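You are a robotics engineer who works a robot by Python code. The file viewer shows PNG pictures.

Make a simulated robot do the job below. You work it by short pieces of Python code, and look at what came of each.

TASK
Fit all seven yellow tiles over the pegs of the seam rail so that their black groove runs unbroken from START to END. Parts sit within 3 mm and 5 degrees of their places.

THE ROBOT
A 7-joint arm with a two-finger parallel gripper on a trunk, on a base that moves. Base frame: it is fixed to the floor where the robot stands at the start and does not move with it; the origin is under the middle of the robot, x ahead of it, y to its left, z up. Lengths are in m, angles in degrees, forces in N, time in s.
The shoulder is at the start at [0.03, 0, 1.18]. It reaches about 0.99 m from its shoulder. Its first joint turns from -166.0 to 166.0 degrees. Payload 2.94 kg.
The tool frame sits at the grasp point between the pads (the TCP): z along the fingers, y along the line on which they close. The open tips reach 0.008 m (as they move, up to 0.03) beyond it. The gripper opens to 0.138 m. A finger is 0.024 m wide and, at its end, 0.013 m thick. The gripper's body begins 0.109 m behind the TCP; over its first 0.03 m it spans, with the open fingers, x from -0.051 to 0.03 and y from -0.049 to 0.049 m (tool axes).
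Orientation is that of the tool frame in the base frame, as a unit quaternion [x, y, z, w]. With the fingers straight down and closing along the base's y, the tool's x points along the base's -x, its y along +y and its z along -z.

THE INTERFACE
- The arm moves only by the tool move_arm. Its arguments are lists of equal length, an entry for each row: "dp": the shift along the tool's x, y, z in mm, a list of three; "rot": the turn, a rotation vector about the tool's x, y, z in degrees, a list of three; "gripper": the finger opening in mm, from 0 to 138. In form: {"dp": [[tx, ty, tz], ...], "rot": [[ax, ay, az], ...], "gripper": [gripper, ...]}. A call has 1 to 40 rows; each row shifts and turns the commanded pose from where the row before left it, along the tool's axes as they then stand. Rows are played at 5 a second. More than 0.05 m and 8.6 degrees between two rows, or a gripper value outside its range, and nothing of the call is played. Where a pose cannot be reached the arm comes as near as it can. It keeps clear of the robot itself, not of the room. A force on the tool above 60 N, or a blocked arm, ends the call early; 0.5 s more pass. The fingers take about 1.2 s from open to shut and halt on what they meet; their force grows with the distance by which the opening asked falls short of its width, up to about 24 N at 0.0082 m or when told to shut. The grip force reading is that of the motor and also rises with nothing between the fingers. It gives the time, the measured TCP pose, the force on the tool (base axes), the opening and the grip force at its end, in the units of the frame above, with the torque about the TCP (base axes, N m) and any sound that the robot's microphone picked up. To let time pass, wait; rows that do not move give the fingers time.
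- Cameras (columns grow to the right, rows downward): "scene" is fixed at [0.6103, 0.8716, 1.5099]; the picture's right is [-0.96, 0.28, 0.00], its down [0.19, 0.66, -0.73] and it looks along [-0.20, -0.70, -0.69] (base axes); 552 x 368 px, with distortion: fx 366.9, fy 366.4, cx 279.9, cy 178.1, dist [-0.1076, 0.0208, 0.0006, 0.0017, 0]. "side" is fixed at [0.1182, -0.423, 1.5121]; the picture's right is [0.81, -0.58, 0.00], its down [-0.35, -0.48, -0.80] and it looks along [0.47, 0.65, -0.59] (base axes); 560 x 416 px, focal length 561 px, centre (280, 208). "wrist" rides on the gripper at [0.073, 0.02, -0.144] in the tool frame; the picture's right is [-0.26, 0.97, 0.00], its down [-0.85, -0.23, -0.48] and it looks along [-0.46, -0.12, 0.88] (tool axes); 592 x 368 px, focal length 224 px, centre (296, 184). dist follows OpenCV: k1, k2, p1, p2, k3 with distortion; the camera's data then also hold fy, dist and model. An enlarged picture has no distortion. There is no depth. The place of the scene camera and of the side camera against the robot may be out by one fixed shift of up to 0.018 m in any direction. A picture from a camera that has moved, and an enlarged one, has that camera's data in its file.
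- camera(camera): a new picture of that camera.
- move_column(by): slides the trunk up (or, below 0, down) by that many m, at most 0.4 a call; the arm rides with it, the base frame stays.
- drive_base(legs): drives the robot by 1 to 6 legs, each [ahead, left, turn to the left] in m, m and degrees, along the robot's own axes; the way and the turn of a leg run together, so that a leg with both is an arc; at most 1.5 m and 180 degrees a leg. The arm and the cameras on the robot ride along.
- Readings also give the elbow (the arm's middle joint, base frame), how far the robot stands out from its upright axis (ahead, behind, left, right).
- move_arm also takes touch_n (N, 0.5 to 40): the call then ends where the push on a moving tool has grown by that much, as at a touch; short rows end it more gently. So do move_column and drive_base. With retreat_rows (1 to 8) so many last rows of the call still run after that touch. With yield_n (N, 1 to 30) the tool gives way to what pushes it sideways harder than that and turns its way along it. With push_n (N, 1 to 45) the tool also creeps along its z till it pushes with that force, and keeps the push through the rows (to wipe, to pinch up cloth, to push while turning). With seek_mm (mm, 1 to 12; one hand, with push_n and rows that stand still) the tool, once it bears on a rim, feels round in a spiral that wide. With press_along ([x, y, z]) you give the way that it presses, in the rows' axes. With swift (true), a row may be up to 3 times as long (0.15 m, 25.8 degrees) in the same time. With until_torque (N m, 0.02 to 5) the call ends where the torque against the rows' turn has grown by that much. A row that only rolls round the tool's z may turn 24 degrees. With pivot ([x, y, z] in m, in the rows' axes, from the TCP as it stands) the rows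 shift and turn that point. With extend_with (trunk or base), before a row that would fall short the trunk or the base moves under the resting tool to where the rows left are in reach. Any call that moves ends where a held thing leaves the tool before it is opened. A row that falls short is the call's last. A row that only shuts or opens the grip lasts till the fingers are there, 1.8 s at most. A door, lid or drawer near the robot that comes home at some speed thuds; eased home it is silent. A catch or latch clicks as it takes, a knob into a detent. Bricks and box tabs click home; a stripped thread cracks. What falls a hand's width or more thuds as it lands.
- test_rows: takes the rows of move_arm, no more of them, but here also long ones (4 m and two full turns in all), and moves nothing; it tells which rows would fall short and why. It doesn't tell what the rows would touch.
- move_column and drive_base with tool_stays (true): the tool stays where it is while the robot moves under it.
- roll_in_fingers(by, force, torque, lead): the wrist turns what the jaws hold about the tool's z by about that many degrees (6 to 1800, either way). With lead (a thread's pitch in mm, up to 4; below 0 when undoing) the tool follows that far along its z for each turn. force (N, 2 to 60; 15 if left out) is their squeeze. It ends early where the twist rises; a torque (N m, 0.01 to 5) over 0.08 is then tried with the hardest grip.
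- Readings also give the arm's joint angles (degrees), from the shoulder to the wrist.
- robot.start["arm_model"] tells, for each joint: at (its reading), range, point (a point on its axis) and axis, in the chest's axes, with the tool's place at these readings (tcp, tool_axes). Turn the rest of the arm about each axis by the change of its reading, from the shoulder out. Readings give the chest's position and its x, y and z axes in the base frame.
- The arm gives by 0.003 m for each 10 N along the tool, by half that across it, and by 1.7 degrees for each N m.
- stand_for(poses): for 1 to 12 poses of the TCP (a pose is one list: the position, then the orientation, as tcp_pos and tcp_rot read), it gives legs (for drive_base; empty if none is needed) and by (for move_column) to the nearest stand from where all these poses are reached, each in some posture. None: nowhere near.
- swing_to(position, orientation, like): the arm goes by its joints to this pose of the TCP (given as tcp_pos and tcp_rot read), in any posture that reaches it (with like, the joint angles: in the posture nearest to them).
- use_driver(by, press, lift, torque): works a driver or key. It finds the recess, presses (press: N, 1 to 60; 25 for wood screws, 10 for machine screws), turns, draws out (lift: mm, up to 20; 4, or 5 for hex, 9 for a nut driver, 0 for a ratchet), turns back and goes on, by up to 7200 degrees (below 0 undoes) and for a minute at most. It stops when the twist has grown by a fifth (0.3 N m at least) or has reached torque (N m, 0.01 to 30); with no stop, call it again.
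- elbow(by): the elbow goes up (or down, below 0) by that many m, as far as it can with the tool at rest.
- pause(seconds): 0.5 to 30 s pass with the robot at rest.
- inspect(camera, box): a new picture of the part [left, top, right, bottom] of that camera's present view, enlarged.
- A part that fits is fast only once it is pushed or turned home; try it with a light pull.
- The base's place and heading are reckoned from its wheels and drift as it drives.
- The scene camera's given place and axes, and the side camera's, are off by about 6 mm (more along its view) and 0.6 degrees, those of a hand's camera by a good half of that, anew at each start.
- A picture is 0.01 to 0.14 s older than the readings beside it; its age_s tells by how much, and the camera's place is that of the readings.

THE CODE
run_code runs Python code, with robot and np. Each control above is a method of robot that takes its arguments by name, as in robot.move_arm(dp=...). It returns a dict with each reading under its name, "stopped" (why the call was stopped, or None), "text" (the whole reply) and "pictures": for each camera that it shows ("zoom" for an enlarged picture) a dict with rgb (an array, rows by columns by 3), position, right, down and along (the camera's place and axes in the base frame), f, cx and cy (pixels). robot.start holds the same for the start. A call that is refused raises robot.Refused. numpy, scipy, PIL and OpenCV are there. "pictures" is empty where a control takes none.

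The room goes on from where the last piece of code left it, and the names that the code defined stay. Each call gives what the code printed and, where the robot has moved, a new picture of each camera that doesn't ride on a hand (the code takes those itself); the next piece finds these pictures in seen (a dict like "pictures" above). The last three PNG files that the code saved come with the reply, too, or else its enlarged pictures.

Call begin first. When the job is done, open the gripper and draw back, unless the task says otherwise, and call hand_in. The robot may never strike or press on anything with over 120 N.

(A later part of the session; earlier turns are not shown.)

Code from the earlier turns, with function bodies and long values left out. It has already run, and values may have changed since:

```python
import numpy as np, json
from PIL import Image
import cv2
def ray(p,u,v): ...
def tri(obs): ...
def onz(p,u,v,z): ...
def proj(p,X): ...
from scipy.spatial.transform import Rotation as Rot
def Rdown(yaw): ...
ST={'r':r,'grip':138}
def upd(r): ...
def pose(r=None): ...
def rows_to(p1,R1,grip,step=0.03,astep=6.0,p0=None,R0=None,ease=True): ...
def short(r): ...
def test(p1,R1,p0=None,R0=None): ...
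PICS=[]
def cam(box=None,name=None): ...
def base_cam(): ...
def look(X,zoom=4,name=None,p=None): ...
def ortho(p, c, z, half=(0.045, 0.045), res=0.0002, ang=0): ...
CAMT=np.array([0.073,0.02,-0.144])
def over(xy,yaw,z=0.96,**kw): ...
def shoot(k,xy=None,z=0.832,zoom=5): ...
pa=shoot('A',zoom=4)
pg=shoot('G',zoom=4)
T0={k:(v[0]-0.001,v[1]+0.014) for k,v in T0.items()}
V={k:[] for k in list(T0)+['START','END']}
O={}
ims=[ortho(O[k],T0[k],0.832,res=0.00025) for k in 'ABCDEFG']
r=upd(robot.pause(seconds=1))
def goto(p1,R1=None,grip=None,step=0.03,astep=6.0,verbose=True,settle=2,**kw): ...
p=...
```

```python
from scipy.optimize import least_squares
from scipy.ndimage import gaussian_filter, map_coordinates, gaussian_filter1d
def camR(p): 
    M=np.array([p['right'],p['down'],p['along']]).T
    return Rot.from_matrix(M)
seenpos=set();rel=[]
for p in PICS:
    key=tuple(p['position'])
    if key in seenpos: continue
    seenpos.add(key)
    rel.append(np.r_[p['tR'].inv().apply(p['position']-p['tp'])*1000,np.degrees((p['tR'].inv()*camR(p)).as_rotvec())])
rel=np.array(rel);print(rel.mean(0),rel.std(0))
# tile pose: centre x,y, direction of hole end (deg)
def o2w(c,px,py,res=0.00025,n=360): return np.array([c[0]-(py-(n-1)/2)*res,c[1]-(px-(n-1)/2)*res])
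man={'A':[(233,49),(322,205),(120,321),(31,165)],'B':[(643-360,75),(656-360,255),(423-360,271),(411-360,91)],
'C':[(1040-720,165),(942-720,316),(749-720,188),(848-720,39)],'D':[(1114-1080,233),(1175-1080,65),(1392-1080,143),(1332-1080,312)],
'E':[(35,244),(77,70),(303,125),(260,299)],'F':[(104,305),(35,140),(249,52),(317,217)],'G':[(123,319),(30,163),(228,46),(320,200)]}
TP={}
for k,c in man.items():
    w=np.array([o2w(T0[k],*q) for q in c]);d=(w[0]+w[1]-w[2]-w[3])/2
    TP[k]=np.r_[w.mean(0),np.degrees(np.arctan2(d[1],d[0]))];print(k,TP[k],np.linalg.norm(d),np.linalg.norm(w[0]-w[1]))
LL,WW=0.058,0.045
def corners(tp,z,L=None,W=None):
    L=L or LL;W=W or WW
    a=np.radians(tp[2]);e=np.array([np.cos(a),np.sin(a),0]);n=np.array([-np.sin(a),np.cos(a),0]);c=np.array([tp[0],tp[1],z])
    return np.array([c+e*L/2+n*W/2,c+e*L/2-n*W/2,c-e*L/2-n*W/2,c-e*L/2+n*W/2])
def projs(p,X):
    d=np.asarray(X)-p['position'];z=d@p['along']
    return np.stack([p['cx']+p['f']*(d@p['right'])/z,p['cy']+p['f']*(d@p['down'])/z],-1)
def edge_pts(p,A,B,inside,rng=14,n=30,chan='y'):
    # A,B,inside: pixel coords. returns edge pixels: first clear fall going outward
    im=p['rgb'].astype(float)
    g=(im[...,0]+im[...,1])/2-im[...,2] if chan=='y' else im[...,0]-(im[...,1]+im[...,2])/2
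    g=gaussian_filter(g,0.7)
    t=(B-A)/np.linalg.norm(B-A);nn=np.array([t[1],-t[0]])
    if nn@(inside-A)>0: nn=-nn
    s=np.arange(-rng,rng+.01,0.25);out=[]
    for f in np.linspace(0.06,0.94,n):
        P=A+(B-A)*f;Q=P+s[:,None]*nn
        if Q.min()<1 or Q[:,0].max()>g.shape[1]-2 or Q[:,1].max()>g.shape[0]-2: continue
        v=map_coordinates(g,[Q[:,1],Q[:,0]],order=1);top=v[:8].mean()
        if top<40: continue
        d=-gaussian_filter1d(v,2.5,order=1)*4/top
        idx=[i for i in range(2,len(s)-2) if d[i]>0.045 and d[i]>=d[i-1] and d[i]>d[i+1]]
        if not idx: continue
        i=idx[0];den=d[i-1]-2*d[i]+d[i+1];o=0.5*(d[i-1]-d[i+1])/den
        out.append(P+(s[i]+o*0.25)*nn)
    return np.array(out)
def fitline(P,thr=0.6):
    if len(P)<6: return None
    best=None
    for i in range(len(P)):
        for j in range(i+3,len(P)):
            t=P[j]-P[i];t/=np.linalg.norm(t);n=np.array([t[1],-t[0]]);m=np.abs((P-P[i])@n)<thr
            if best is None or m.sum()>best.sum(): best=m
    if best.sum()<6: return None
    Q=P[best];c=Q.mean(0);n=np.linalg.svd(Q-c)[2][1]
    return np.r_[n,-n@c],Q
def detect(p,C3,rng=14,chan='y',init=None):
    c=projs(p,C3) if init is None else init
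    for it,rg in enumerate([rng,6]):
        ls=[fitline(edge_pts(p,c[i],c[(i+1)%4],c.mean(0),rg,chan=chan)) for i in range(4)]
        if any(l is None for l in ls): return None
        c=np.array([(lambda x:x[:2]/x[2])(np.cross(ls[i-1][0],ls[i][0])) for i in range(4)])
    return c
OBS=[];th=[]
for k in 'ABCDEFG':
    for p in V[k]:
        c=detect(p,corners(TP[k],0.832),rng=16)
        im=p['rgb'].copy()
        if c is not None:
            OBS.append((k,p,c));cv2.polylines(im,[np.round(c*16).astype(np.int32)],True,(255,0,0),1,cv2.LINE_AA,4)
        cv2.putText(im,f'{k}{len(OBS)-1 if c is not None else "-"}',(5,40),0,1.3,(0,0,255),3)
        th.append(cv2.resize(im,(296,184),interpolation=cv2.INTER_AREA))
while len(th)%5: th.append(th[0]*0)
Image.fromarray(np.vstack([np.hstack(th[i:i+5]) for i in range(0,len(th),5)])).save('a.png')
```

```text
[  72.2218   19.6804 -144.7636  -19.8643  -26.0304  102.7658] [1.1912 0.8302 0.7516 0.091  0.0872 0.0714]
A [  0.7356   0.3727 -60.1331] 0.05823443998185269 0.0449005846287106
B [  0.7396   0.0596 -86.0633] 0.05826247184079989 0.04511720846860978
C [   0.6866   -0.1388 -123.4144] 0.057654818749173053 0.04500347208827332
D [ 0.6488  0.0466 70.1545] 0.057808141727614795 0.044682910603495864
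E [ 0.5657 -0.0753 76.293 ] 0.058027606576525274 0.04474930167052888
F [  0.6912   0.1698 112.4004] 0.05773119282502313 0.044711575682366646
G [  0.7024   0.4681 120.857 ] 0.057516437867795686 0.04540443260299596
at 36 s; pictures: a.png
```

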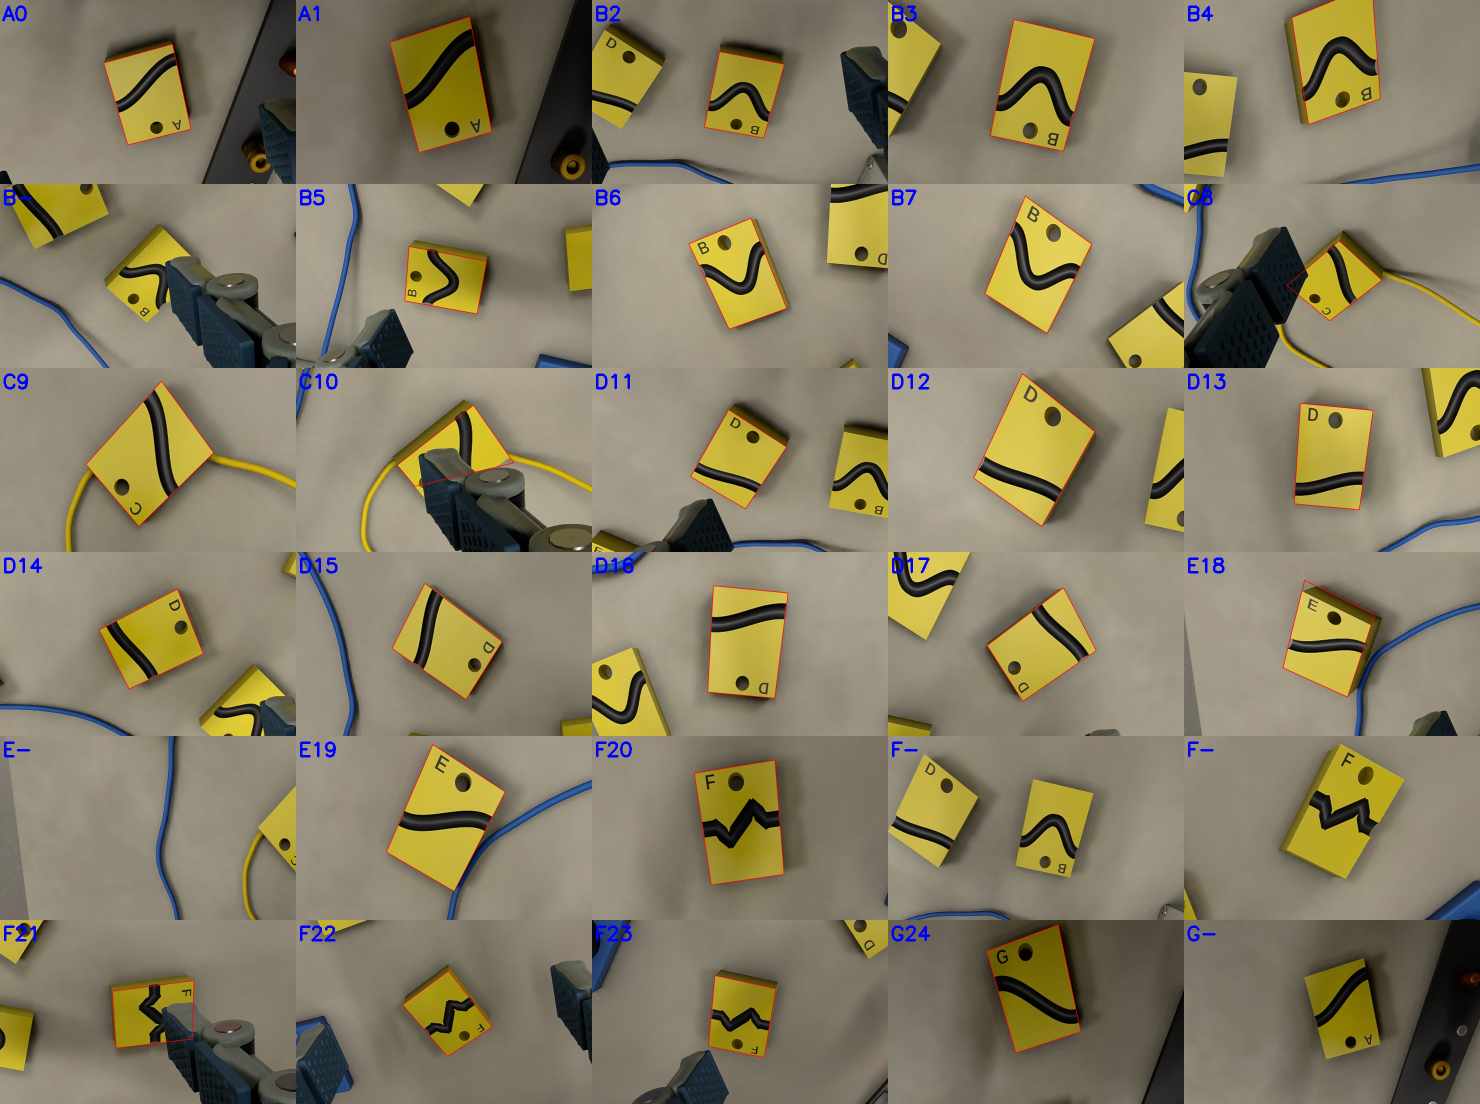

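```python
GOOD=[o for i,o in enumerate(OBS) if i not in (10,18,21)]
def corr(p,x):
    R=camR(p);q=dict(p);q['position']=p['position']+R.apply(x[:3]);M=(R*Rot.from_rotvec(x[3:6])).as_matrix()
    q['right'],q['down'],q['along']=M.T;return q
KS='ABCDEFG'
def res(x,full=False):
    out=[]
    for k,p,c in GOOD:
        i=KS.index(k);q=corr(p,x[:6]);C3=corners(x[9+3*i:12+3*i],x[6],x[7],x[8])
        dist=(C3-q['position'])@q['along']
        out.append(((projs(q,C3)-c)*dist[:,None]/p['f']*1000).ravel())
    if full: return out
    return np.r_[np.concatenate(out),x[:3]/0.003*0.3,x[3:6]/np.radians(0.4)*0.3]
x0=np.r_[np.zeros(6),0.832,0.058,0.045,np.concatenate([TP[k] for k in KS])]
print('rms0',res(x0).std())
s=least_squares(res,x0,loss='soft_l1',f_scale=0.5,x_scale='jac');x=s.x
print('rms',res(x).std(),'t mm',x[:3]*1000,'r deg',np.degrees(x[3:6]),'z,L,W',x[6:9])
cov=np.linalg.inv(s.jac.T@s.jac)*res(x).var();print(np.sqrt(np.diag(cov))[:9]*1000)
for i,k in enumerate(KS): print(k,x[9+3*i:12+3*i])
for (k,p,c),e in zip(GOOD,res(x,True)): print(k,p['tp'],np.round(e.reshape(4,2).mean(0),2),np.round(e.reshape(4,2).std(0),2))
```

```text
rms0 1.5727028753665346
rms 0.42757252705684434 t mm [-0.7897  1.5288 -3.1683] r deg [-0.0847 -0.2653  0.3707] z,L,W [0.8453 0.0563 0.0435]
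[1.071  2.5252 4.5136 3.0764 3.3357 2.0064 5.1136 0.1311 0.1184]
A [  0.7348   0.3718 -60.7716]
B [  0.7374   0.0581 -86.66  ]
C [   0.686    -0.1393 -123.7793]
D [ 0.6496  0.0465 69.7953]
E [ 0.5649 -0.0756 75.8999]
F [  0.6904   0.1693 112.0016]
G [  0.7015   0.4671 120.7759]
A [0.7236 0.3771 0.9799] [ 0.05 -1.22] [0.04 0.03]
A [0.7554 0.2975 0.9792] [-0.05  0.66] [0.08 0.1 ]
B [0.709  0.0976 0.9834] [0.05 0.24] [0.16 0.14]
B [ 0.7188 -0.0218  0.9773] [-0.12  0.42] [0.13 0.05]
B [ 0.6185 -0.013   0.9712] [ 0.15 -0.73] [0.08 0.03]
B [0.6917 0.0975 0.9714] [ 0.2  -1.17] [0.08 0.12]
B [0.6783 0.1237 0.9731] [-0.2   0.16] [0.17 0.09]
B [0.6552 0.1109 0.9734] [0.11 0.01] [0.04 0.09]
C [ 0.7188 -0.0218  0.9773] [-0.3  -0.02] [0.04 0.06]
C [ 0.7068 -0.2157  0.9824] [0.3  0.04] [0.07 0.12]
D [0.709  0.0976 0.9834] [-0.02  0.31] [0.11 0.04]
D [ 0.7188 -0.0218  0.9773] [-0.13  0.12] [0.11 0.08]
D [ 0.6185 -0.013   0.9712] [ 0.25 -1.02] [0.05 0.05]
D [0.672  0.026  0.9721] [-0.91  0.51] [0.08 0.13]
D [0.6917 0.0975 0.9714] [ 0.2  -0.96] [0.06 0.03]
D [0.6783 0.1237 0.9731] [-0.    0.26] [0.04 0.05]
D [0.6552 0.1109 0.9734] [-0.37  0.03] [0.21 0.16]
E [ 0.585  -0.1482  0.975 ] [ 0. -0.] [0.03 0.06]
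F [0.709  0.0976 0.9834] [0.05 0.12] [0.09 0.09]
F [0.6783 0.1237 0.9731] [0.19 0.22] [0.02 0.12]
F [0.6552 0.1109 0.9734] [ 0.02 -0.16] [0.07 0.14]
G [0.7236 0.3771 0.9799] [-0.    0.01] [0.07 0.12]
at 36 s; pictures: none, as the robot has not moved
```

```python
CAL=x[:6].copy()
for i,k in enumerate(KS): TP[k]=x[9+3*i:12+3*i].copy()
ZT,LL,WW=x[6:9]
goto([0.64,0.27,0.95],Rdown(90),grip=56)
goto([0.64,0.27,0.875],Rdown(90),grip=56)
p=cam(name='a.png')
r=goto([0.64,0.27,0.835],step=0.002,touch_n=3,settle=0)
print(r['text'])
ptouch=cam();print(ptouch['position'])
z=cam([200,120,400,245],'b.png')
zs=robot.inspect(camera='side',box=[240,170,340,245]);Image.fromarray(zs['pictures']['zoom']['rgb']).save('c.png')
pt=pose()[0]
goto(pt+[0,0,0.02])
```

```text
t38.4 p[0.6379, 0.2701, 0.9521] q[-0.707, 0.708, -0.001, -0.002] F[0.1, 0.2, -0.3] T[-0.03, 0.0, 0.01] w0.0566 ff0.0 j[-3.0, 32.7, 15.7, 108.0, -13.1, 41.1, -63.9] stop:None 
   err mm [-2.1  0.1  2.1] deg [-0.24  0.08 -0.08]
t39.9 p[0.6385, 0.2701, 0.8769] q[0.707, -0.707, 0.001, 0.003] F[-0.1, -0.1, -0.4] T[0.03, 0.0, 0.0] w0.0566 ff0.0 j[-5.1, 41.4, 12.9, 108.2, -16.3, 32.3, -61.5] stop:None 
   err mm [-1.5  0.1  1.9] deg [-0.32  0.16  0.  ]
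t44.0 p[0.6377, 0.2699, 0.849] q[0.707, -0.707, 0.001, 0.002] F[-0.1, -0.6, 1.1] T[0.02, -0.04, 0.01] w0.0566 ff0.1 j[-6.9, 44.7, 10.7, 107.6, -15.9, 29.1, -61.8] stop:stopped in row 18: the force on the tool changed by as much as was asked; the commanded pose now lies on the row's line, as far along as the tool got 
   err mm [-2.3 -0.1 14. ] deg [-0.24  0.08  0.  ]
t: 44.0
tcp_pos: [0.6377, 0.2699, 0.849]
tcp_rot: [0.707, -0.707, 0.001, 0.002]
wrist_force: [-0.1, -0.6, 1.1]
torque: [0.02, -0.04, 0.01]
width: 0.0566
finger_force: 0.1
joint angles: [-6.9, 44.7, 10.7, 107.6, -15.9, 29.1, -61.8]
elbow: [0.4585, 0.1872, 1.412]
joints allow a turn about the tool's z of: [300.0, -150.0]
trunk travel left (down, up): [-0.399, 0.054]
robot x, y, heading: [0.1563, 0.1472, -0.1]
stands out: [0.537, 0.283, 0.283, 0.283]
chest position: [0.1535, 0.1472, 1.1781]
chest axes: [[1.0, -0.0028, 0.0], [0.0028, 1.0, 0.0], [0.0, 0.0, 1.0]]
stopped in row 18: the force on the tool changed by as much as was asked; the commanded pose now lies on the row's line, as far along as the tool got
[0.6203 0.1977 0.994 ]
t44.8 p[0.6381, 0.2681, 0.8694] q[-0.707, 0.708, -0.001, -0.002] F[-0.6, 1.0, 0.5] T[-0.01, 0.03, 0.01] w0.0566 ff0.1 j[-6.0, 42.1, 11.6, 108.2, -15.3, 31.2, -62.3] stop:None 
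   err mm [ 0.4 -1.8  0.4] deg [ 0.   -0.   -0.08]
at 45 s; pictures: scene, side, a.png, b.png, c.png
```

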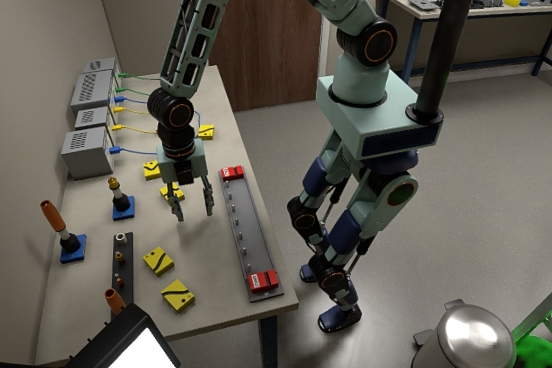

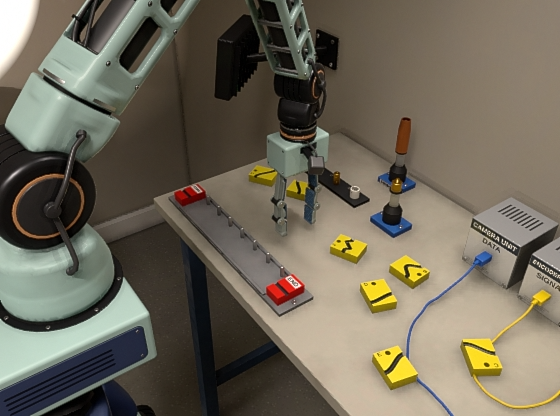

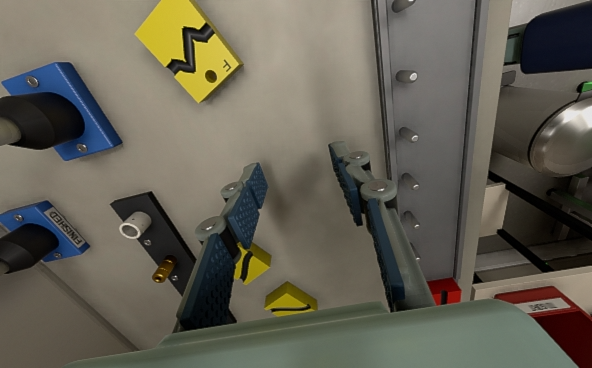

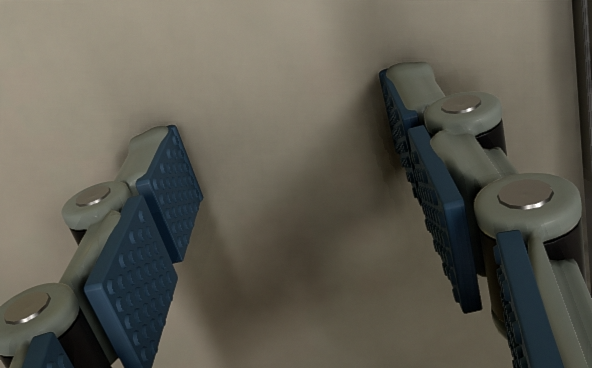

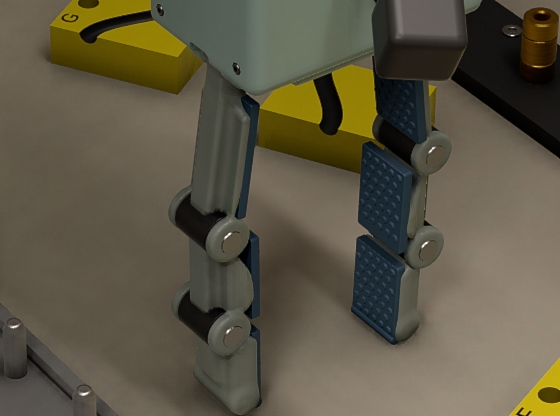

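```python
ZTOUCH=0.849
FZ=z
RC_T=Rot.from_rotvec(np.radians(rel.mean(0)[3:]));PC_T=rel.mean(0)[:3]/1000
def toolpose(p):
    R=camR(p)*RC_T.inv();return p['position']-R.apply(PC_T),R
q=corr(FZ,CAL);tp,tR=toolpose(FZ);print(tp)
for zt in (0.820,0.824,0.828):
    print(zt,[np.round(tR.inv().apply(onz(q,u,v,zt)-tp)*1000,1) for u,v in [(175,125),(203,197),(380,70)]])
RV=[]
goto([0.60,0.27,0.93],Rdown(90))
PEG0=np.array([[0.548,0.3-(u-549.5)*0.0004*0.97,0.845] for u in (163,280,396,512,628,744,860)])
PEG0[:,1]+=0.0
def railshot():
    p=cam();zs=[]
    for i in range(7):
        u,v=proj(corr(p,CAL),PEG0[i])
        if 20<u<570 and 15<v<260: zs.append((i,look(PEG0[i],6,p=p)))
    ends={}
    for k,X in (('START',[0.527,0.483,0.848]),('END',[0.527,0.135,0.848])):
        u,v=proj(corr(p,CAL),X)
        if 20<u<570 and 15<v<260: ends[k]=look(X,3,p=p)
    RV.append((p,zs,ends));return p
goto([0.53,0.42,0.93],Rdown(90));a=railshot()
goto([0.53,0.30,0.93],Rdown(90));b=railshot()
goto([0.53,0.18,0.93],Rdown(90));c=railshot()
Image.fromarray(np.vstack([a['rgb'],b['rgb'],c['rgb']])).save('a.png')
```

```text
[0.6398 0.2698 0.8491]
0.82 [array([  8.7, -32.2,  29.1]), array([-16.2, -32.2,  29.1]), array([ 8.9, 28.6, 29.2])]
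0.824 [array([ 10.1, -31.1,  25.1]), array([-14.2, -31. ,  25.1]), array([10.3, 28.4, 25.2])]
0.828 [array([ 11.6, -29.9,  21.1]), array([-12.2, -29.9,  21.1]), array([11.8, 28.2, 21.2])]
t46.2 p[0.6002, 0.269, 0.9313] q[0.707, -0.707, 0.001, 0.002] F[0.4, -0.1, -0.1] T[-0.02, 0.02, 0.02] w0.0566 ff0.0 j[-4.7, 30.8, 14.4, 116.0, -13.1, 34.8, -62.3] stop:None 
   err mm [ 0.2 -1.   1.3] deg [-0.24  0.08  0.  ]
t48.3 p[0.5302, 0.4178, 0.9314] q[-0.707, 0.707, 0.0, 0.003] F[-0.6, -0.4, -0.6] T[0.01, 0.03, 0.02] w0.0566 ff0.1 j[-25.6, 31.4, 15.2, 114.8, -13.7, 35.2, -40.2] stop:None 
   err mm [ 0.2 -2.2  1.4] deg [ 0.24 -0.24  0.  ]
t50.0 p[0.5307, 0.2981, 0.9287] q[0.708, -0.707, -0.001, -0.003] F[0.5, 0.0, -0.3] T[-0.01, 0.02, -0.03] w0.0566 ff0.1 j[-9.9, 25.4, 15.6, 127.1, -13.4, 28.8, -54.5] stop:None 
   err mm [ 0.7 -1.9 -1.3] deg [ 0.32 -0.16  0.08]
t51.8 p[0.5292, 0.1772, 0.9288] q[-0.707, 0.707, 0.001, 0.003] F[0.3, -0.4, 0.2] T[-0.02, 0.03, 0.0] w0.0566 ff0.0 j[9.1, 22.2, 15.6, 132.9, -12.8, 26.0, -73.2] stop:None 
   err mm [-0.8 -2.8 -1.2] deg [ 0.32 -0.16  0.  ]
at 52 s; pictures: scene, side, a.png
```

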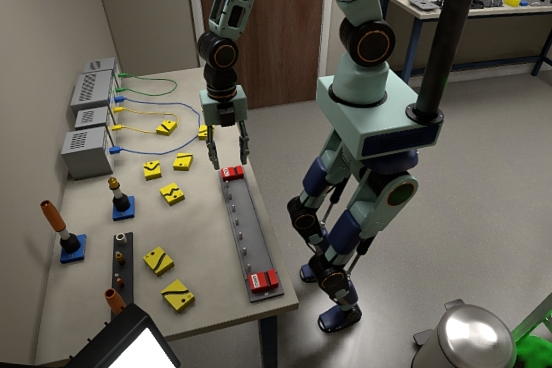

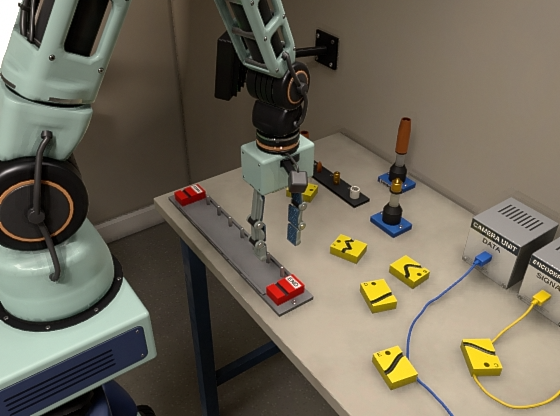

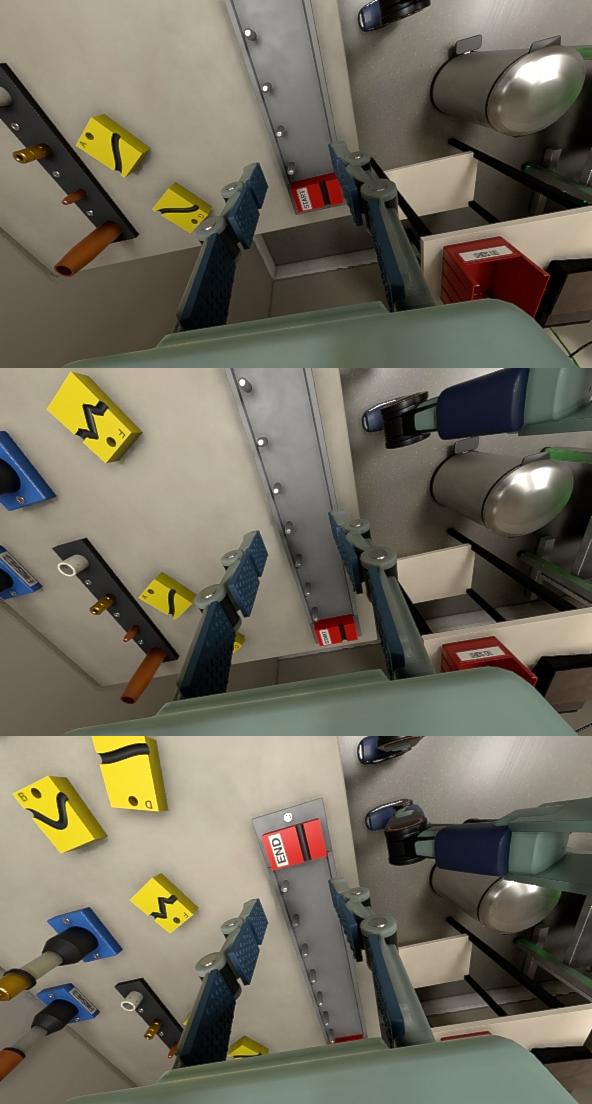

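```python
goto([0.53,0.20,0.95],Rdown(0));a=railshot()
goto([0.53,0.18,0.93],Rdown(-90));a=railshot()
goto([0.53,0.30,0.93],Rdown(-90));b=railshot()
goto([0.53,0.41,0.93],Rdown(-90));c=railshot()
rows=[]
for p,zs,ends in RV:
    row=[np.zeros((150,150,3),np.uint8) for i in range(7)]
    for i,zp in zs: row[i]=ortho(corr(zp,CAL),PEG0[i],0.852,(0.01501,0.01501),0.0002)
    rows.append(np.hstack(row))
Image.fromarray(np.vstack(rows)).save('a.png')
ims=[ortho(corr(e,CAL),[0.527,0.483] if k=='START' else [0.527,0.125],0.852,(0.04501,0.04501),0.00025) for p,zs,ends in RV for k,e in ends.items()]
print([(j,k) for j,(p,zs,ends) in enumerate(RV) for k in ends])
while len(ims)%4: ims.append(ims[0]*0)
Image.fromarray(np.vstack([np.hstack(ims[i:i+4]) for i in range(0,len(ims),4)])).save('b.png')
```

```text
t55.7 p[0.5304, 0.1988, 0.9492] q[0.0, 1.0, 0.002, -0.001] F[-0.4, 0.1, 1.3] T[-0.04, 0.01, 0.0] w0.0566 ff0.1 j[-12.8, 18.6, -4.7, 131.9, 3.7, 29.7, 4.9] stop:None 
   err mm [ 0.4 -1.2 -0.8] deg [0.23 0.11 0.  ]
t59.6 p[0.5303, 0.1789, 0.93] q[0.707, 0.707, 0.001, -0.002] F[0.1, 0.6, -0.4] T[0.02, 0.0, 0.02] w0.0566 ff0.2 j[-29.4, 23.8, -26.5, 132.5, 23.1, 28.0, 74.1] stop:None 
   err mm [ 0.3 -1.1  0. ] deg [ 0.24  0.08 -0.  ]
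t61.3 p[0.5275, 0.2985, 0.9276] q[0.706, 0.708, 0.0, -0.001] F[-0.2, 0.4, 0.9] T[-0.02, 0.01, -0.01] w0.0566 ff0.1 j[-46.3, 26.8, -25.6, 127.1, 22.9, 30.5, 92.9] stop:None 
   err mm [-2.5 -1.5 -2.4] deg [0.08 0.08 0.16]
t63.0 p[0.5324, 0.4093, 0.9292] q[0.706, 0.708, 0.0, -0.001] F[1.1, 0.5, -0.5] T[0.03, 0.0, -0.03] w0.0566 ff0.1 j[-57.7, 32.7, -24.9, 115.7, 22.9, 36.3, 107.4] stop:None 
   err mm [ 2.4 -0.7 -0.8] deg [0.08 0.08 0.16]
[(0, 'START'), (2, 'END'), (3, 'END'), (4, 'END'), (5, 'END'), (6, 'START')]
at 63 s; pictures: scene, side, a.png, b.png
```

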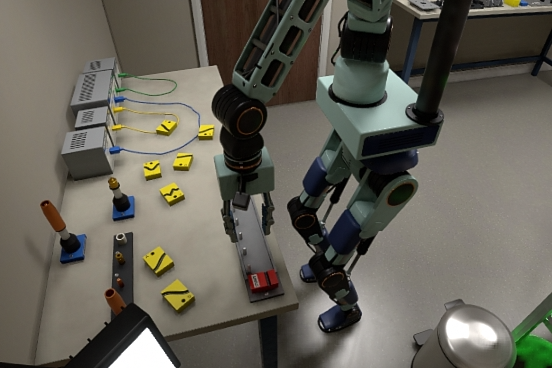

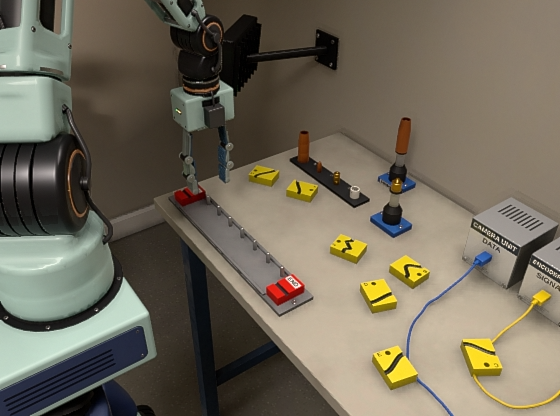

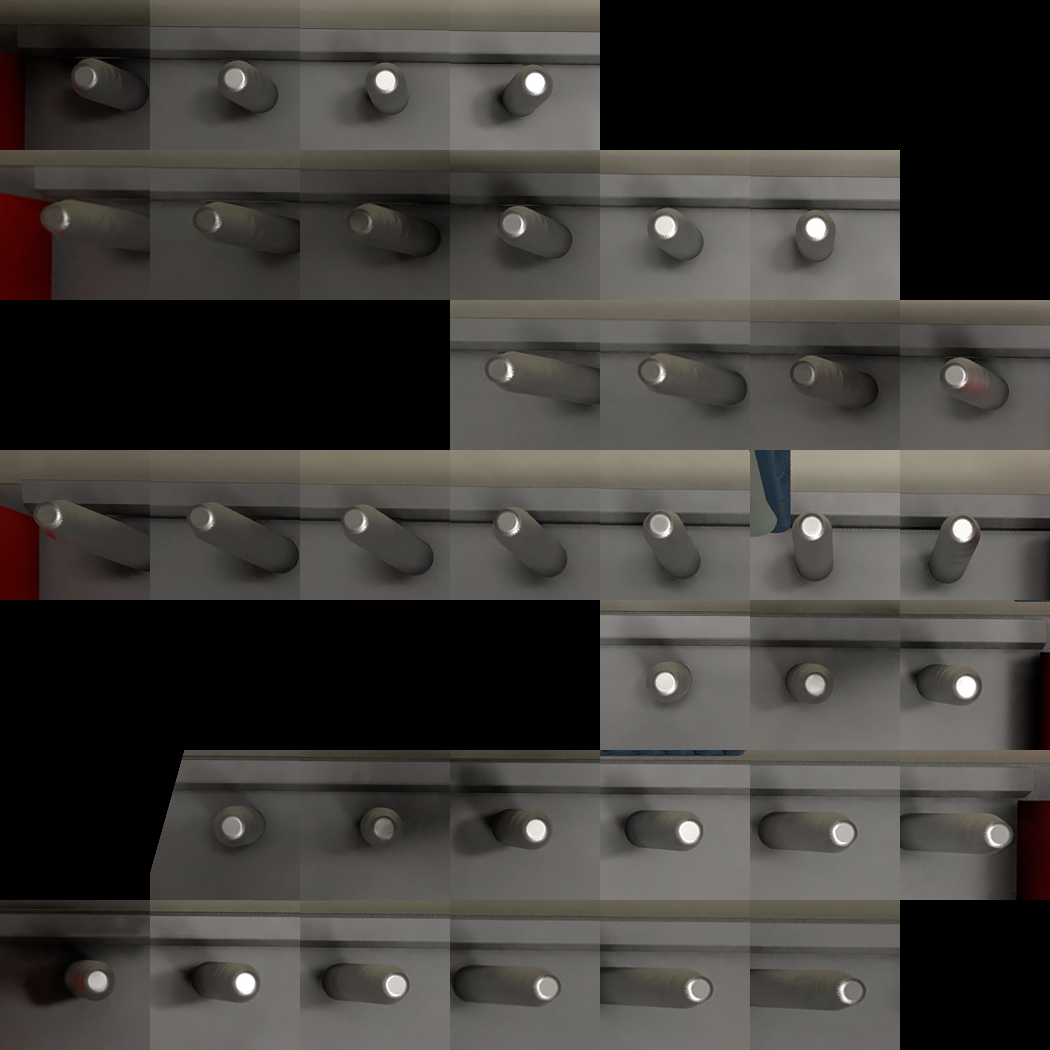

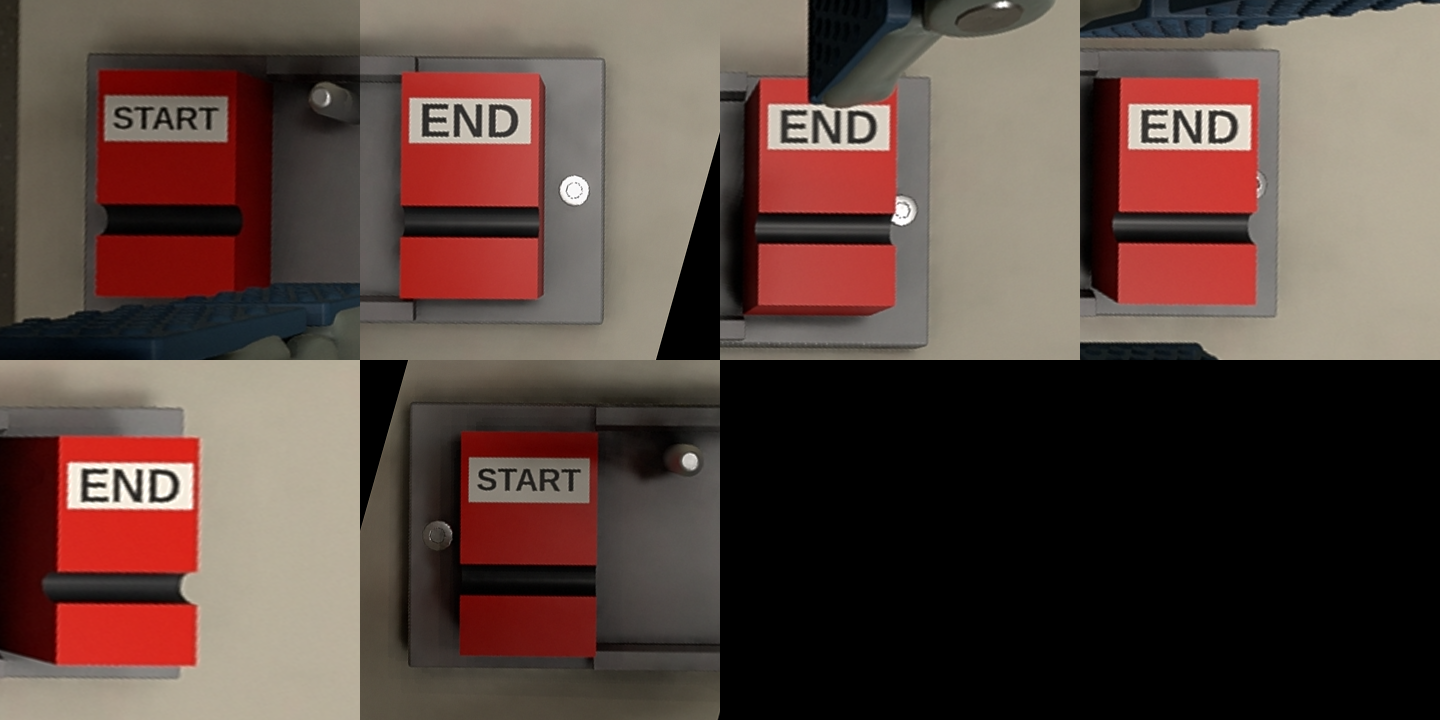

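```python
picks={0:{0:(85,77),1:(84,78),2:(85,81),3:(85,83)},
1:{0:(56,67),1:(57,68),2:(60,70),3:(63,74),4:(65,77),5:(66,79)},
2:{3:(50,70),4:(53,71),5:(53,73),6:(56,76)},
3:{0:(48,66),1:(51,68),2:(54,71),3:(57,73),4:(59,75),5:(61,77),6:(62,80)},
4:{4:(65,83),5:(65,84),6:(66,86)},
5:{1:(82,77),2:(84,78),3:(86,80),4:(89,82),5:(93,83),6:(98,85)},
6:{0:(98,81),1:(96,84),2:(96,86),3:(98,88),4:(98,90),5:(100,92)}}
PO=[]
for j,d in picks.items():
    for i,zp in RV[j][1]:
        w=o2w(PEG0[i],*d[i],res=0.0002,n=150)
        PO.append((j,i,zp,proj(corr(zp,CAL),[w[0],w[1],0.852])))
def pegs(y):
    a=np.radians(y[3]);return np.array([[y[0]+np.sin(a)*y[4]*(i-3),y[1]-np.cos(a)*y[4]*(i-3),y[2]] for i in range(7)])
def res2(y,sig=0.0015):
    P=pegs(y);out=[]
    for j,i,zp,uv in PO:
        q=corr(zp,y[5:11]);q['position']=q['position']+y[11+3*j:14+3*j]
        out.append((proj(q,P[i])-uv)*((P[i]-q['position'])@q['along'])/q['f']*1000/0.2)
    return np.r_[np.concatenate(out),(y[5:8]-CAL[:3])/0.0015,(y[8:11]-CAL[3:])/np.radians(0.2),y[11:]/sig]
y0=np.r_[0.547,0.315,0.852,0,0.045,CAL,np.zeros(21)]
s=least_squares(res2,y0,x_scale='jac');y=s.x
print(y[:5],y[5:8]*1000,np.degrees(y[8:11]));print(y[11:].reshape(-1,3)*1000);print(res2(y)[:2*len(PO)].std())
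print(pegs(y))
for p,zs,e in RV: print(p['position'],[zp['position'][1] for i,zp in zs],p['age_s'])
```

```text
[ 0.5465  0.314   0.8585 -0.3919  0.0439] [ 0.3043  2.5969 -2.603 ] [ 0.0941 -0.4835  0.1329]
[[ 0.7393  0.2621  0.4266]
 [-0.6309 -0.4598 -0.4919]
 [-1.2609  0.7206  0.3394]
 [ 0.9834 -0.5717 -1.0796]
 [-0.1608 -0.382   0.6367]
 [-0.5076  0.309  -1.2709]
 [ 0.8375  0.1218  1.4398]]
0.5164952544780369
[[0.5474 0.4457 0.8585]
 [0.5471 0.4018 0.8585]
 [0.5468 0.3579 0.8585]
 [0.5465 0.314  0.8585]
 [0.5462 0.2701 0.8585]
 [0.5459 0.2262 0.8585]
 [0.5456 0.1823 0.8585]]
[0.5114 0.3442 1.0755] [np.float64(0.3442), np.float64(0.3442), np.float64(0.3442), np.float64(0.3442)] 0.026
[0.5123 0.2249 1.073 ] [np.float64(0.2249), np.float64(0.2249), np.float64(0.2249), np.float64(0.2249), np.float64(0.2249), np.float64(0.2249)] 0.019
[0.5117 0.1035 1.0728] [np.float64(0.1035), np.float64(0.1035), np.float64(0.1035), np.float64(0.1035)] 0.046
[0.4583 0.2177 1.0957] [np.float64(0.2177), np.float64(0.2177), np.float64(0.2177), np.float64(0.2177), np.float64(0.2177), np.float64(0.2177), np.float64(0.2177)] 0.031
[0.5522 0.2524 1.0741] [np.float64(0.2524), np.float64(0.2524), np.float64(0.2524)] 0.017
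[0.5513 0.3705 1.0747] [np.float64(0.3705), np.float64(0.3705), np.float64(0.3705), np.float64(0.3705), np.float64(0.3705), np.float64(0.3705)] 0.044
[0.5531 0.4803 1.073 ] [np.float64(0.4803), np.float64(0.4803), np.float64(0.4803), np.float64(0.4803), np.float64(0.4803), np.float64(0.4803)] 0.037
at 63 s; pictures: none, as the robot has not moved
```

```python
RAIL=y[:5].copy();PEG=pegs(y)
TOFF=np.array([-0.0003,-0.00085,0])
def yawof(R):
    e=R.apply([0,1,0]);return np.degrees(np.arctan2(e[1],e[0]))-90
def wrap(a): return (a+180)%360-180
def fit_tile(q,c,tp0,z0,free_z=True):
    def f(v):
        return (projs(q,corners(v[:3],v[3] if free_z else z0))-c).ravel()
    s=least_squares(f,np.r_[tp0,z0],x_scale=[.001,.001,1,.001]);return s.x,np.abs(s.fun).max()
def see_tile(k,zoom=3,name=None,z=None):
    z=z or ZT
    p=cam();zp=look([TP[k][0],TP[k][1],z],zoom,p=corr(p,CAL));q=corr(zp,CAL)
    c=detect(q,corners(TP[k],z),rng=20)
    im=zp['rgb'].copy()
    if c is None:
        if name: Image.fromarray(im).save(name)
        return None,q
    cv2.polylines(im,[np.round(c*16).astype(np.int32)],True,(255,0,0),1,cv2.LINE_AA,4)
    if name: Image.fromarray(im).save(name)
    v,e=fit_tile(q,c,TP[k],z);return (v,e),q
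def align_pick(k,ztcp,name=None,zoom=3):
    m,q=see_tile(k,zoom,name)
    v,e=m;tp,tR=toolpose(PICS[-1]);tc=tp+tR.apply(TOFF)
    d=np.r_[v[:2]-tc[:2],(v[3]+ztcp-ZT)-tp[2]];dy=wrap(v[2]-90-yawof(tR))
    print(k,'tile',v,'fit',round(e,2),'tool',tp,'d mm',d*1000,'dyaw',round(dy,2),'tilt',np.degrees(tR.apply([0,0,1])[:2]))
    return d,dy,v
def rel(d=(0,0,0),dyaw=0,**kw):
    p0,R0=ST['cmd'];return goto(p0+np.array(d),Rot.from_euler('z',dyaw,degrees=True)*R0,**kw)
def turnto(p1,yaw1,yaw0,**kw):
    # go by way of yaw values, in pieces under 150 degrees
    n=int(np.ceil(abs(yaw1-yaw0)/150)) or 1;p0=ST['cmd'][0]
    for i in range(1,n+1):
        r=goto(p0+(np.array(p1)-p0)*i/n,Rdown(yaw0+(yaw1-yaw0)*i/n),settle=2 if i==n else 0,**kw)
        if r['stopped']: break
    ST['yaw']=yaw1;return r
k='E';gy=TP[k][2]-90
goto([0.53,0.41,0.95],Rdown(-90),grip=80,verbose=False,settle=0)
turnto([TP[k][0],TP[k][1],0.95],gy,-90)
goto([TP[k][0],TP[k][1],0.885])
d,dy,v=align_pick(k,0.88,'a.png')
rel(d,dy)
d,dy,v=align_pick(k,0.856,'b.png')
```

```text
t68.1 p[0.563, -0.0742, 0.9473] q[0.124, 0.992, 0.002, -0.001] F[-0.9, -0.4, -0.2] T[0.0, -0.02, 0.01] w0.0802 ff0.1 j[20.0, 29.2, -12.3, 114.3, 10.0, 37.7, -24.5] stop:None 
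   err mm [-1.9  1.4 -2.7] deg [ 0.24  0.09 -0.15]
t69.6 p[0.5644, -0.0786, 0.8833] q[0.124, 0.992, 0.001, -0.001] F[1.1, -0.7, 0.3] T[0.04, -0.01, 0.0] w0.0802 ff0.1 j[21.4, 37.5, -11.0, 114.3, 13.6, 29.7, -27.9] stop:None 
   err mm [-0.5 -3.  -1.7] deg [ 0.13  0.1  -0.15]
E tile [ 0.5667 -0.0758 75.5832  0.8445] fit 0.18 tool [ 0.5664 -0.0771  0.8825] d mm [ 0.1291  2.2117 -3.3516] dyaw -0.04 tilt [-0.1305  0.2427]
t70.3 p[0.5649, -0.0758, 0.8826] q[0.124, 0.992, 0.001, -0.001] F[0.5, 0.0, -0.5] T[-0.01, 0.02, 0.01] w0.0802 ff0.1 j[21.2, 37.7, -10.9, 114.4, 13.7, 29.4, -27.7] stop:None 
   err mm [-0.1 -2.4  1. ] deg [ 0.13  0.1  -0.11]
E tile [ 0.5654 -0.0755 75.7023  0.8456] fit 0.18 tool [ 0.5657 -0.0748  0.8816] d mm [ -0.398    0.1977 -25.2824] dyaw -0.04 tilt [-0.1256  0.1664]
at 70 s; pictures: scene, side, a.png, b.png
```

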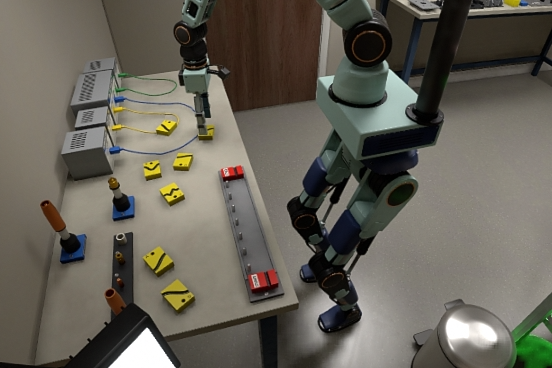

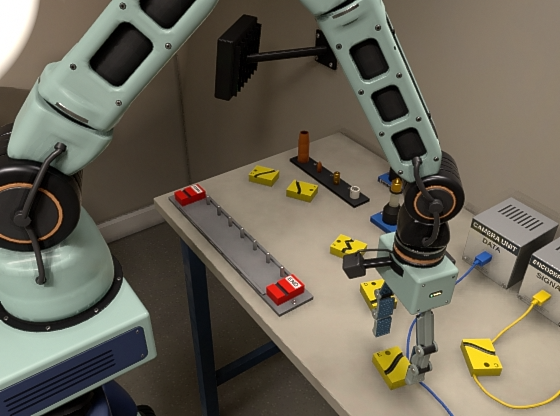

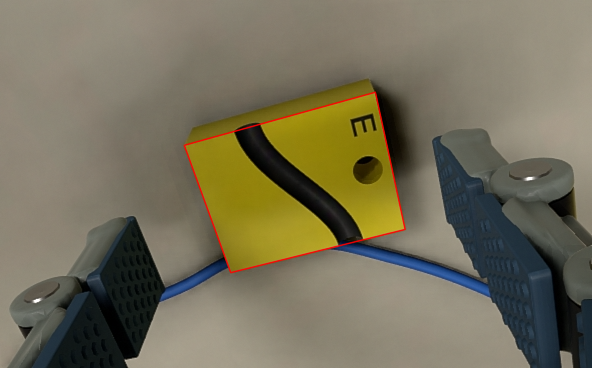

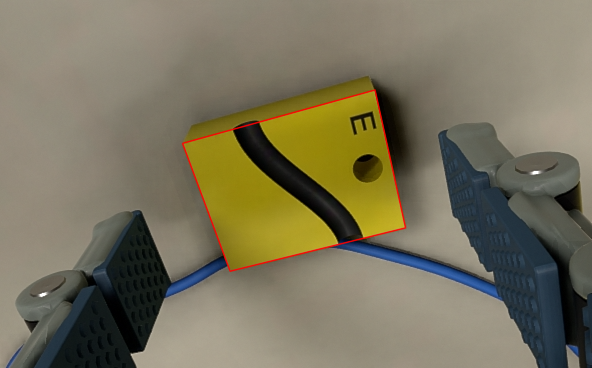

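```python
TP[k]=v[:3]
rel(d,dy,step=0.005,touch_n=6)
d,dy,v=align_pick(k,0.856,'a.png')
def grip(g,n=4):
    ST['grip']=g
    r=upd(robot.move_arm(dp=[[0,0,0]]*n,rot=[[0,0,0]]*n,gripper=[g]*n));print(short(r));return r
```

```text
t72.5 p[0.5621, -0.074, 0.8569] q[0.124, 0.992, 0.001, -0.001] F[1.1, 0.6, 0.2] T[0.03, 0.0, 0.01] w0.0802 ff0.1 j[22.1, 41.0, -9.6, 114.3, 14.5, 26.1, -28.4] stop:None 
   err mm [-2.5 -0.8  0.5] deg [ 0.13  0.1  -0.07]
E tile [ 0.5649 -0.0768 75.6527  0.8462] fit 0.21 tool [ 0.5642 -0.0745  0.8563] d mm [ 0.5651 -1.4332  0.6578] dyaw -0.03 tilt [-0.0761  0.1431]
at 73 s; pictures: scene, side, a.png
```

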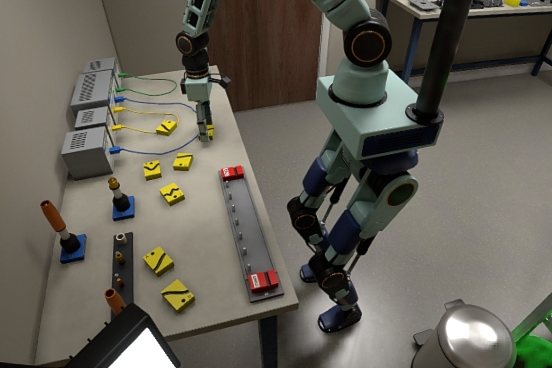

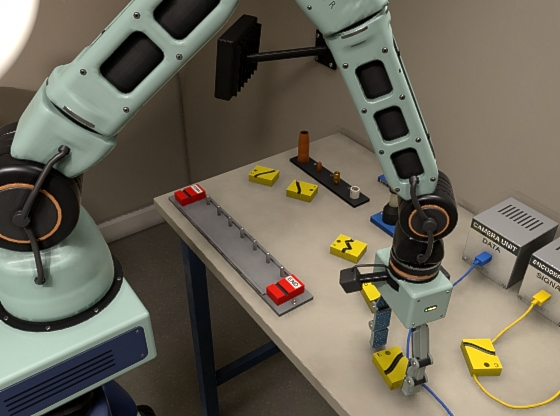

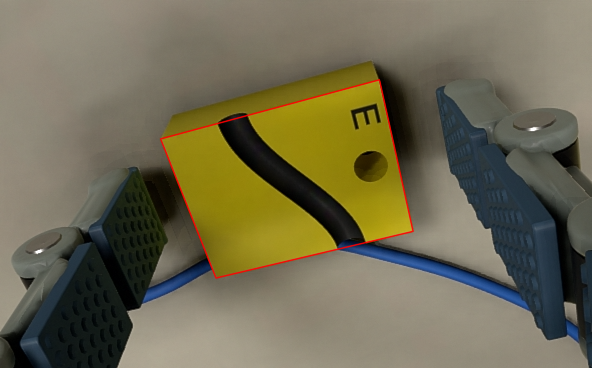

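```python
rel([d[0],d[1],0],0)
def close():
    ST['grip']=44
    g=[70,62,58,55,52,48,44,44,44]
    r=upd(robot.move_arm(dp=[[0,0,0]]*len(g),rot=[[0,0,0]]*len(g),gripper=g));print(short(r));return r
def held(name=None,zoom=4):
    # pose of the held tile's top face in the tool frame
    p=cam();tp,tR=toolpose(p)
    Cl=np.array([[WW/2,LL/2,0],[-WW/2,LL/2,0],[-WW/2,-LL/2,0],[WW/2,-LL/2,0]])
    c0=np.array([0,-0.0008,0.011])
    zp=look(tp+tR.apply(c0),zoom,p=corr(p,CAL));q=corr(zp,CAL)
    c=detect(q,tp+tR.apply(Cl+c0),rng=20)
    im=zp['rgb'].copy()
    if c is not None: cv2.polylines(im,[np.round(c*16).astype(np.int32)],True,(255,0,0),1,cv2.LINE_AA,4)
    if name: Image.fromarray(im).save(name)
    if c is None: print('no fit');return None
    def f(v): return (projs(q,tp+tR.apply(Rot.from_rotvec(v[3:]).apply(Cl)+v[:3]))-c).ravel()
    s=least_squares(f,np.r_[c0,0,0,0],x_scale=[.001]*3+[.01]*3)
    s2=least_squares(lambda v:f(np.r_[v[:3],0,0,v[3]]),np.r_[c0,0],x_scale=[.001]*3+[.01])
    print('held mm',s.x[:3]*1000,'deg',np.degrees(s.x[3:]),'res',np.abs(s.fun).max().round(2),'| flat',s2.x[:3]*1000,np.degrees(s2.x[3]).round(2),np.abs(s2.fun).max().round(2))
    ST['held']=s2.x;ST['held6']=s.x;ST['heldpic']=q
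    return s2.x
close()
held('a.png')
rel([0,0,0.03],step=0.008)
held('b.png')
```

```text
t73.2 p[0.564, -0.0753, 0.8547] q[0.124, 0.992, 0.001, -0.001] F[0.8, -0.2, -0.1] T[-0.02, -0.02, 0.03] w0.0802 ff0.0 j[22.3, 41.2, -9.5, 114.0, 14.5, 26.1, -28.5] stop:None 
   err mm [-1.2 -0.6 -1.7] deg [ 0.13  0.1  -0.07]
t76.2 p[0.564, -0.0765, 0.8559] q[0.124, 0.992, 0.002, -0.001] F[0.3, -0.2, 0.3] T[0.01, 0.0, -0.01] w0.0559 ff23.2 j[22.4, 41.2, -9.5, 114.0, 14.5, 26.2, -28.6] stop:None
held mm [-0.1139 -1.0315  9.1627] deg [-0.1695 -0.2078  0.2435] res 0.12 | flat [-0.1005 -1.0144  9.1199] 0.29 0.34
t77.9 p[0.5662, -0.0754, 0.8852] q[0.124, 0.992, 0.002, -0.001] F[0.1, 0.1, -0.2] T[-0.03, -0.01, -0.01] w0.0559 ff23.3 j[21.3, 37.1, -10.8, 114.4, 13.4, 29.9, -27.5] stop:None 
   err mm [ 1.  -0.7 -1.2] deg [ 0.24  0.09 -0.07]
held mm [-0.1341 -1.0382  9.2221] deg [-0.4209 -0.0042  0.1466] res 0.16 | flat [-0.1733 -1.0201  9.3062] 0.25 0.43
at 78 s; pictures: scene, side, a.png, b.png
```

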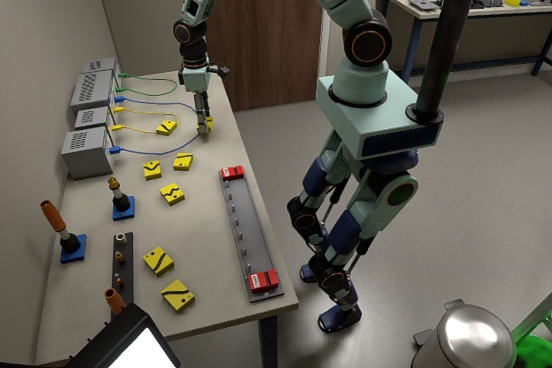

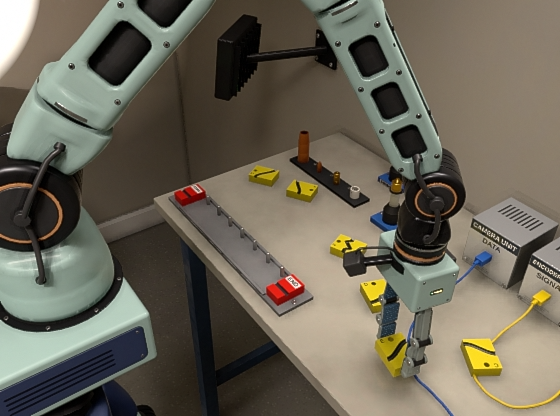

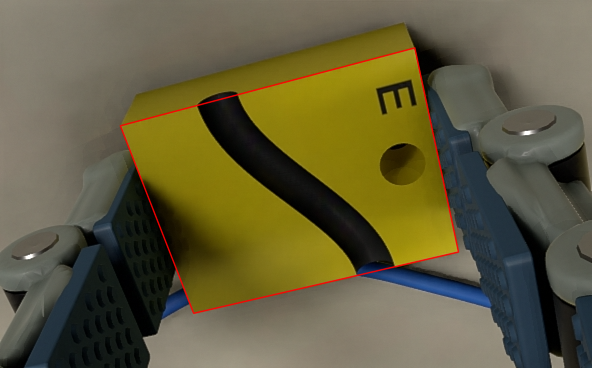

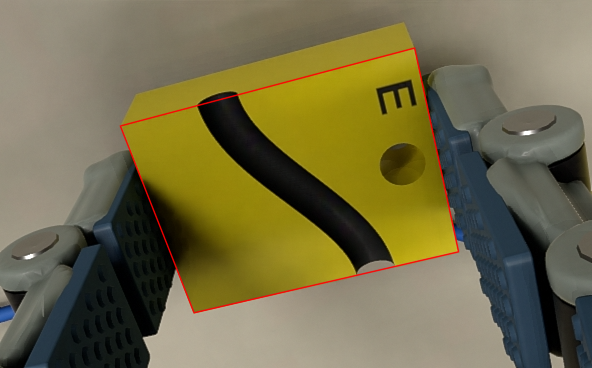

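```python
q=ST['heldpic'];tp,tR=toolpose(PICS[-1]);h=ST['held']
def toplane_tool(q,u,v,zt):
    o,d=ray(q,u,v);o=tR.inv().apply(o-tp);d=tR.inv().apply(d);return o+d*(zt-o[2])/d[2]
hc=toplane_tool(q,402,164,h[2]);print('hole rel centre',Rot.from_rotvec([0,0,-h[3]]).apply(hc-h[:3])*1000)
print('hole dia',(toplane_tool(q,425,162,h[2])-toplane_tool(q,379.5,166,h[2]))*1000)
for th in (0.016,0.018,0.02):
    print(th,(toplane_tool(q,403,22,h[2]+th)-h[:3])*1000,(toplane_tool(q,135,94,h[2]+th)-h[:3])*1000)
HOLE=0.020
def slot(i,P=None,ang=None):
    P=PEG if P is None else P;a=np.radians(RAIL[3] if ang is None else ang)
    return P[i,:2]-HOLE*np.array([np.cos(a),np.sin(a)])
rel([0,0,0.05],verbose=False,settle=0)
s0=slot(0)
turnto([s0[0],s0[1],0.93],-90+RAIL[3],gy)
goto([s0[0]+0.001,s0[1],0.897],step=0.01)
p=cam(name='a.png')
z=cam([190,20,400,150],'b.png')
```

```text
hole rel centre [-0.004  21.2336 -0.    ]
hole dia [-1.5309  8.5794  0.    ]
0.016 [22.0178 27.9987 16.    ] [ 22.2704 -27.5367  16.    ]
0.018 [21.4332 28.0911 18.    ] [ 21.6887 -28.0842  18.    ]
0.02 [20.8486 28.1835 20.    ] [ 21.107  -28.6317  20.    ]
t83.3 p[0.5261, 0.4451, 0.9325] q[0.709, 0.705, 0.001, -0.002] F[0.2, 0.4, 0.2] T[0.0, 0.03, 0.03] w0.0559 ff22.3 j[-64.3, 35.3, -28.7, 112.0, 26.5, 39.1, 109.3] stop:None 
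   err mm [-1.3 -0.8  2.5] deg [0.24 0.08 0.07]
t84.9 p[0.529, 0.4452, 0.8985] q[0.709, 0.705, 0.001, -0.002] F[0.0, -0.2, -0.8] T[0.0, -0.01, -0.04] w0.0559 ff23.1 j[-61.9, 39.5, -26.0, 111.5, 29.1, 35.5, 107.0] stop:None 
   err mm [ 0.6 -0.7  1.5] deg [0.24 0.08 0.07]
at 85 s; pictures: scene, side, a.png, b.png
```

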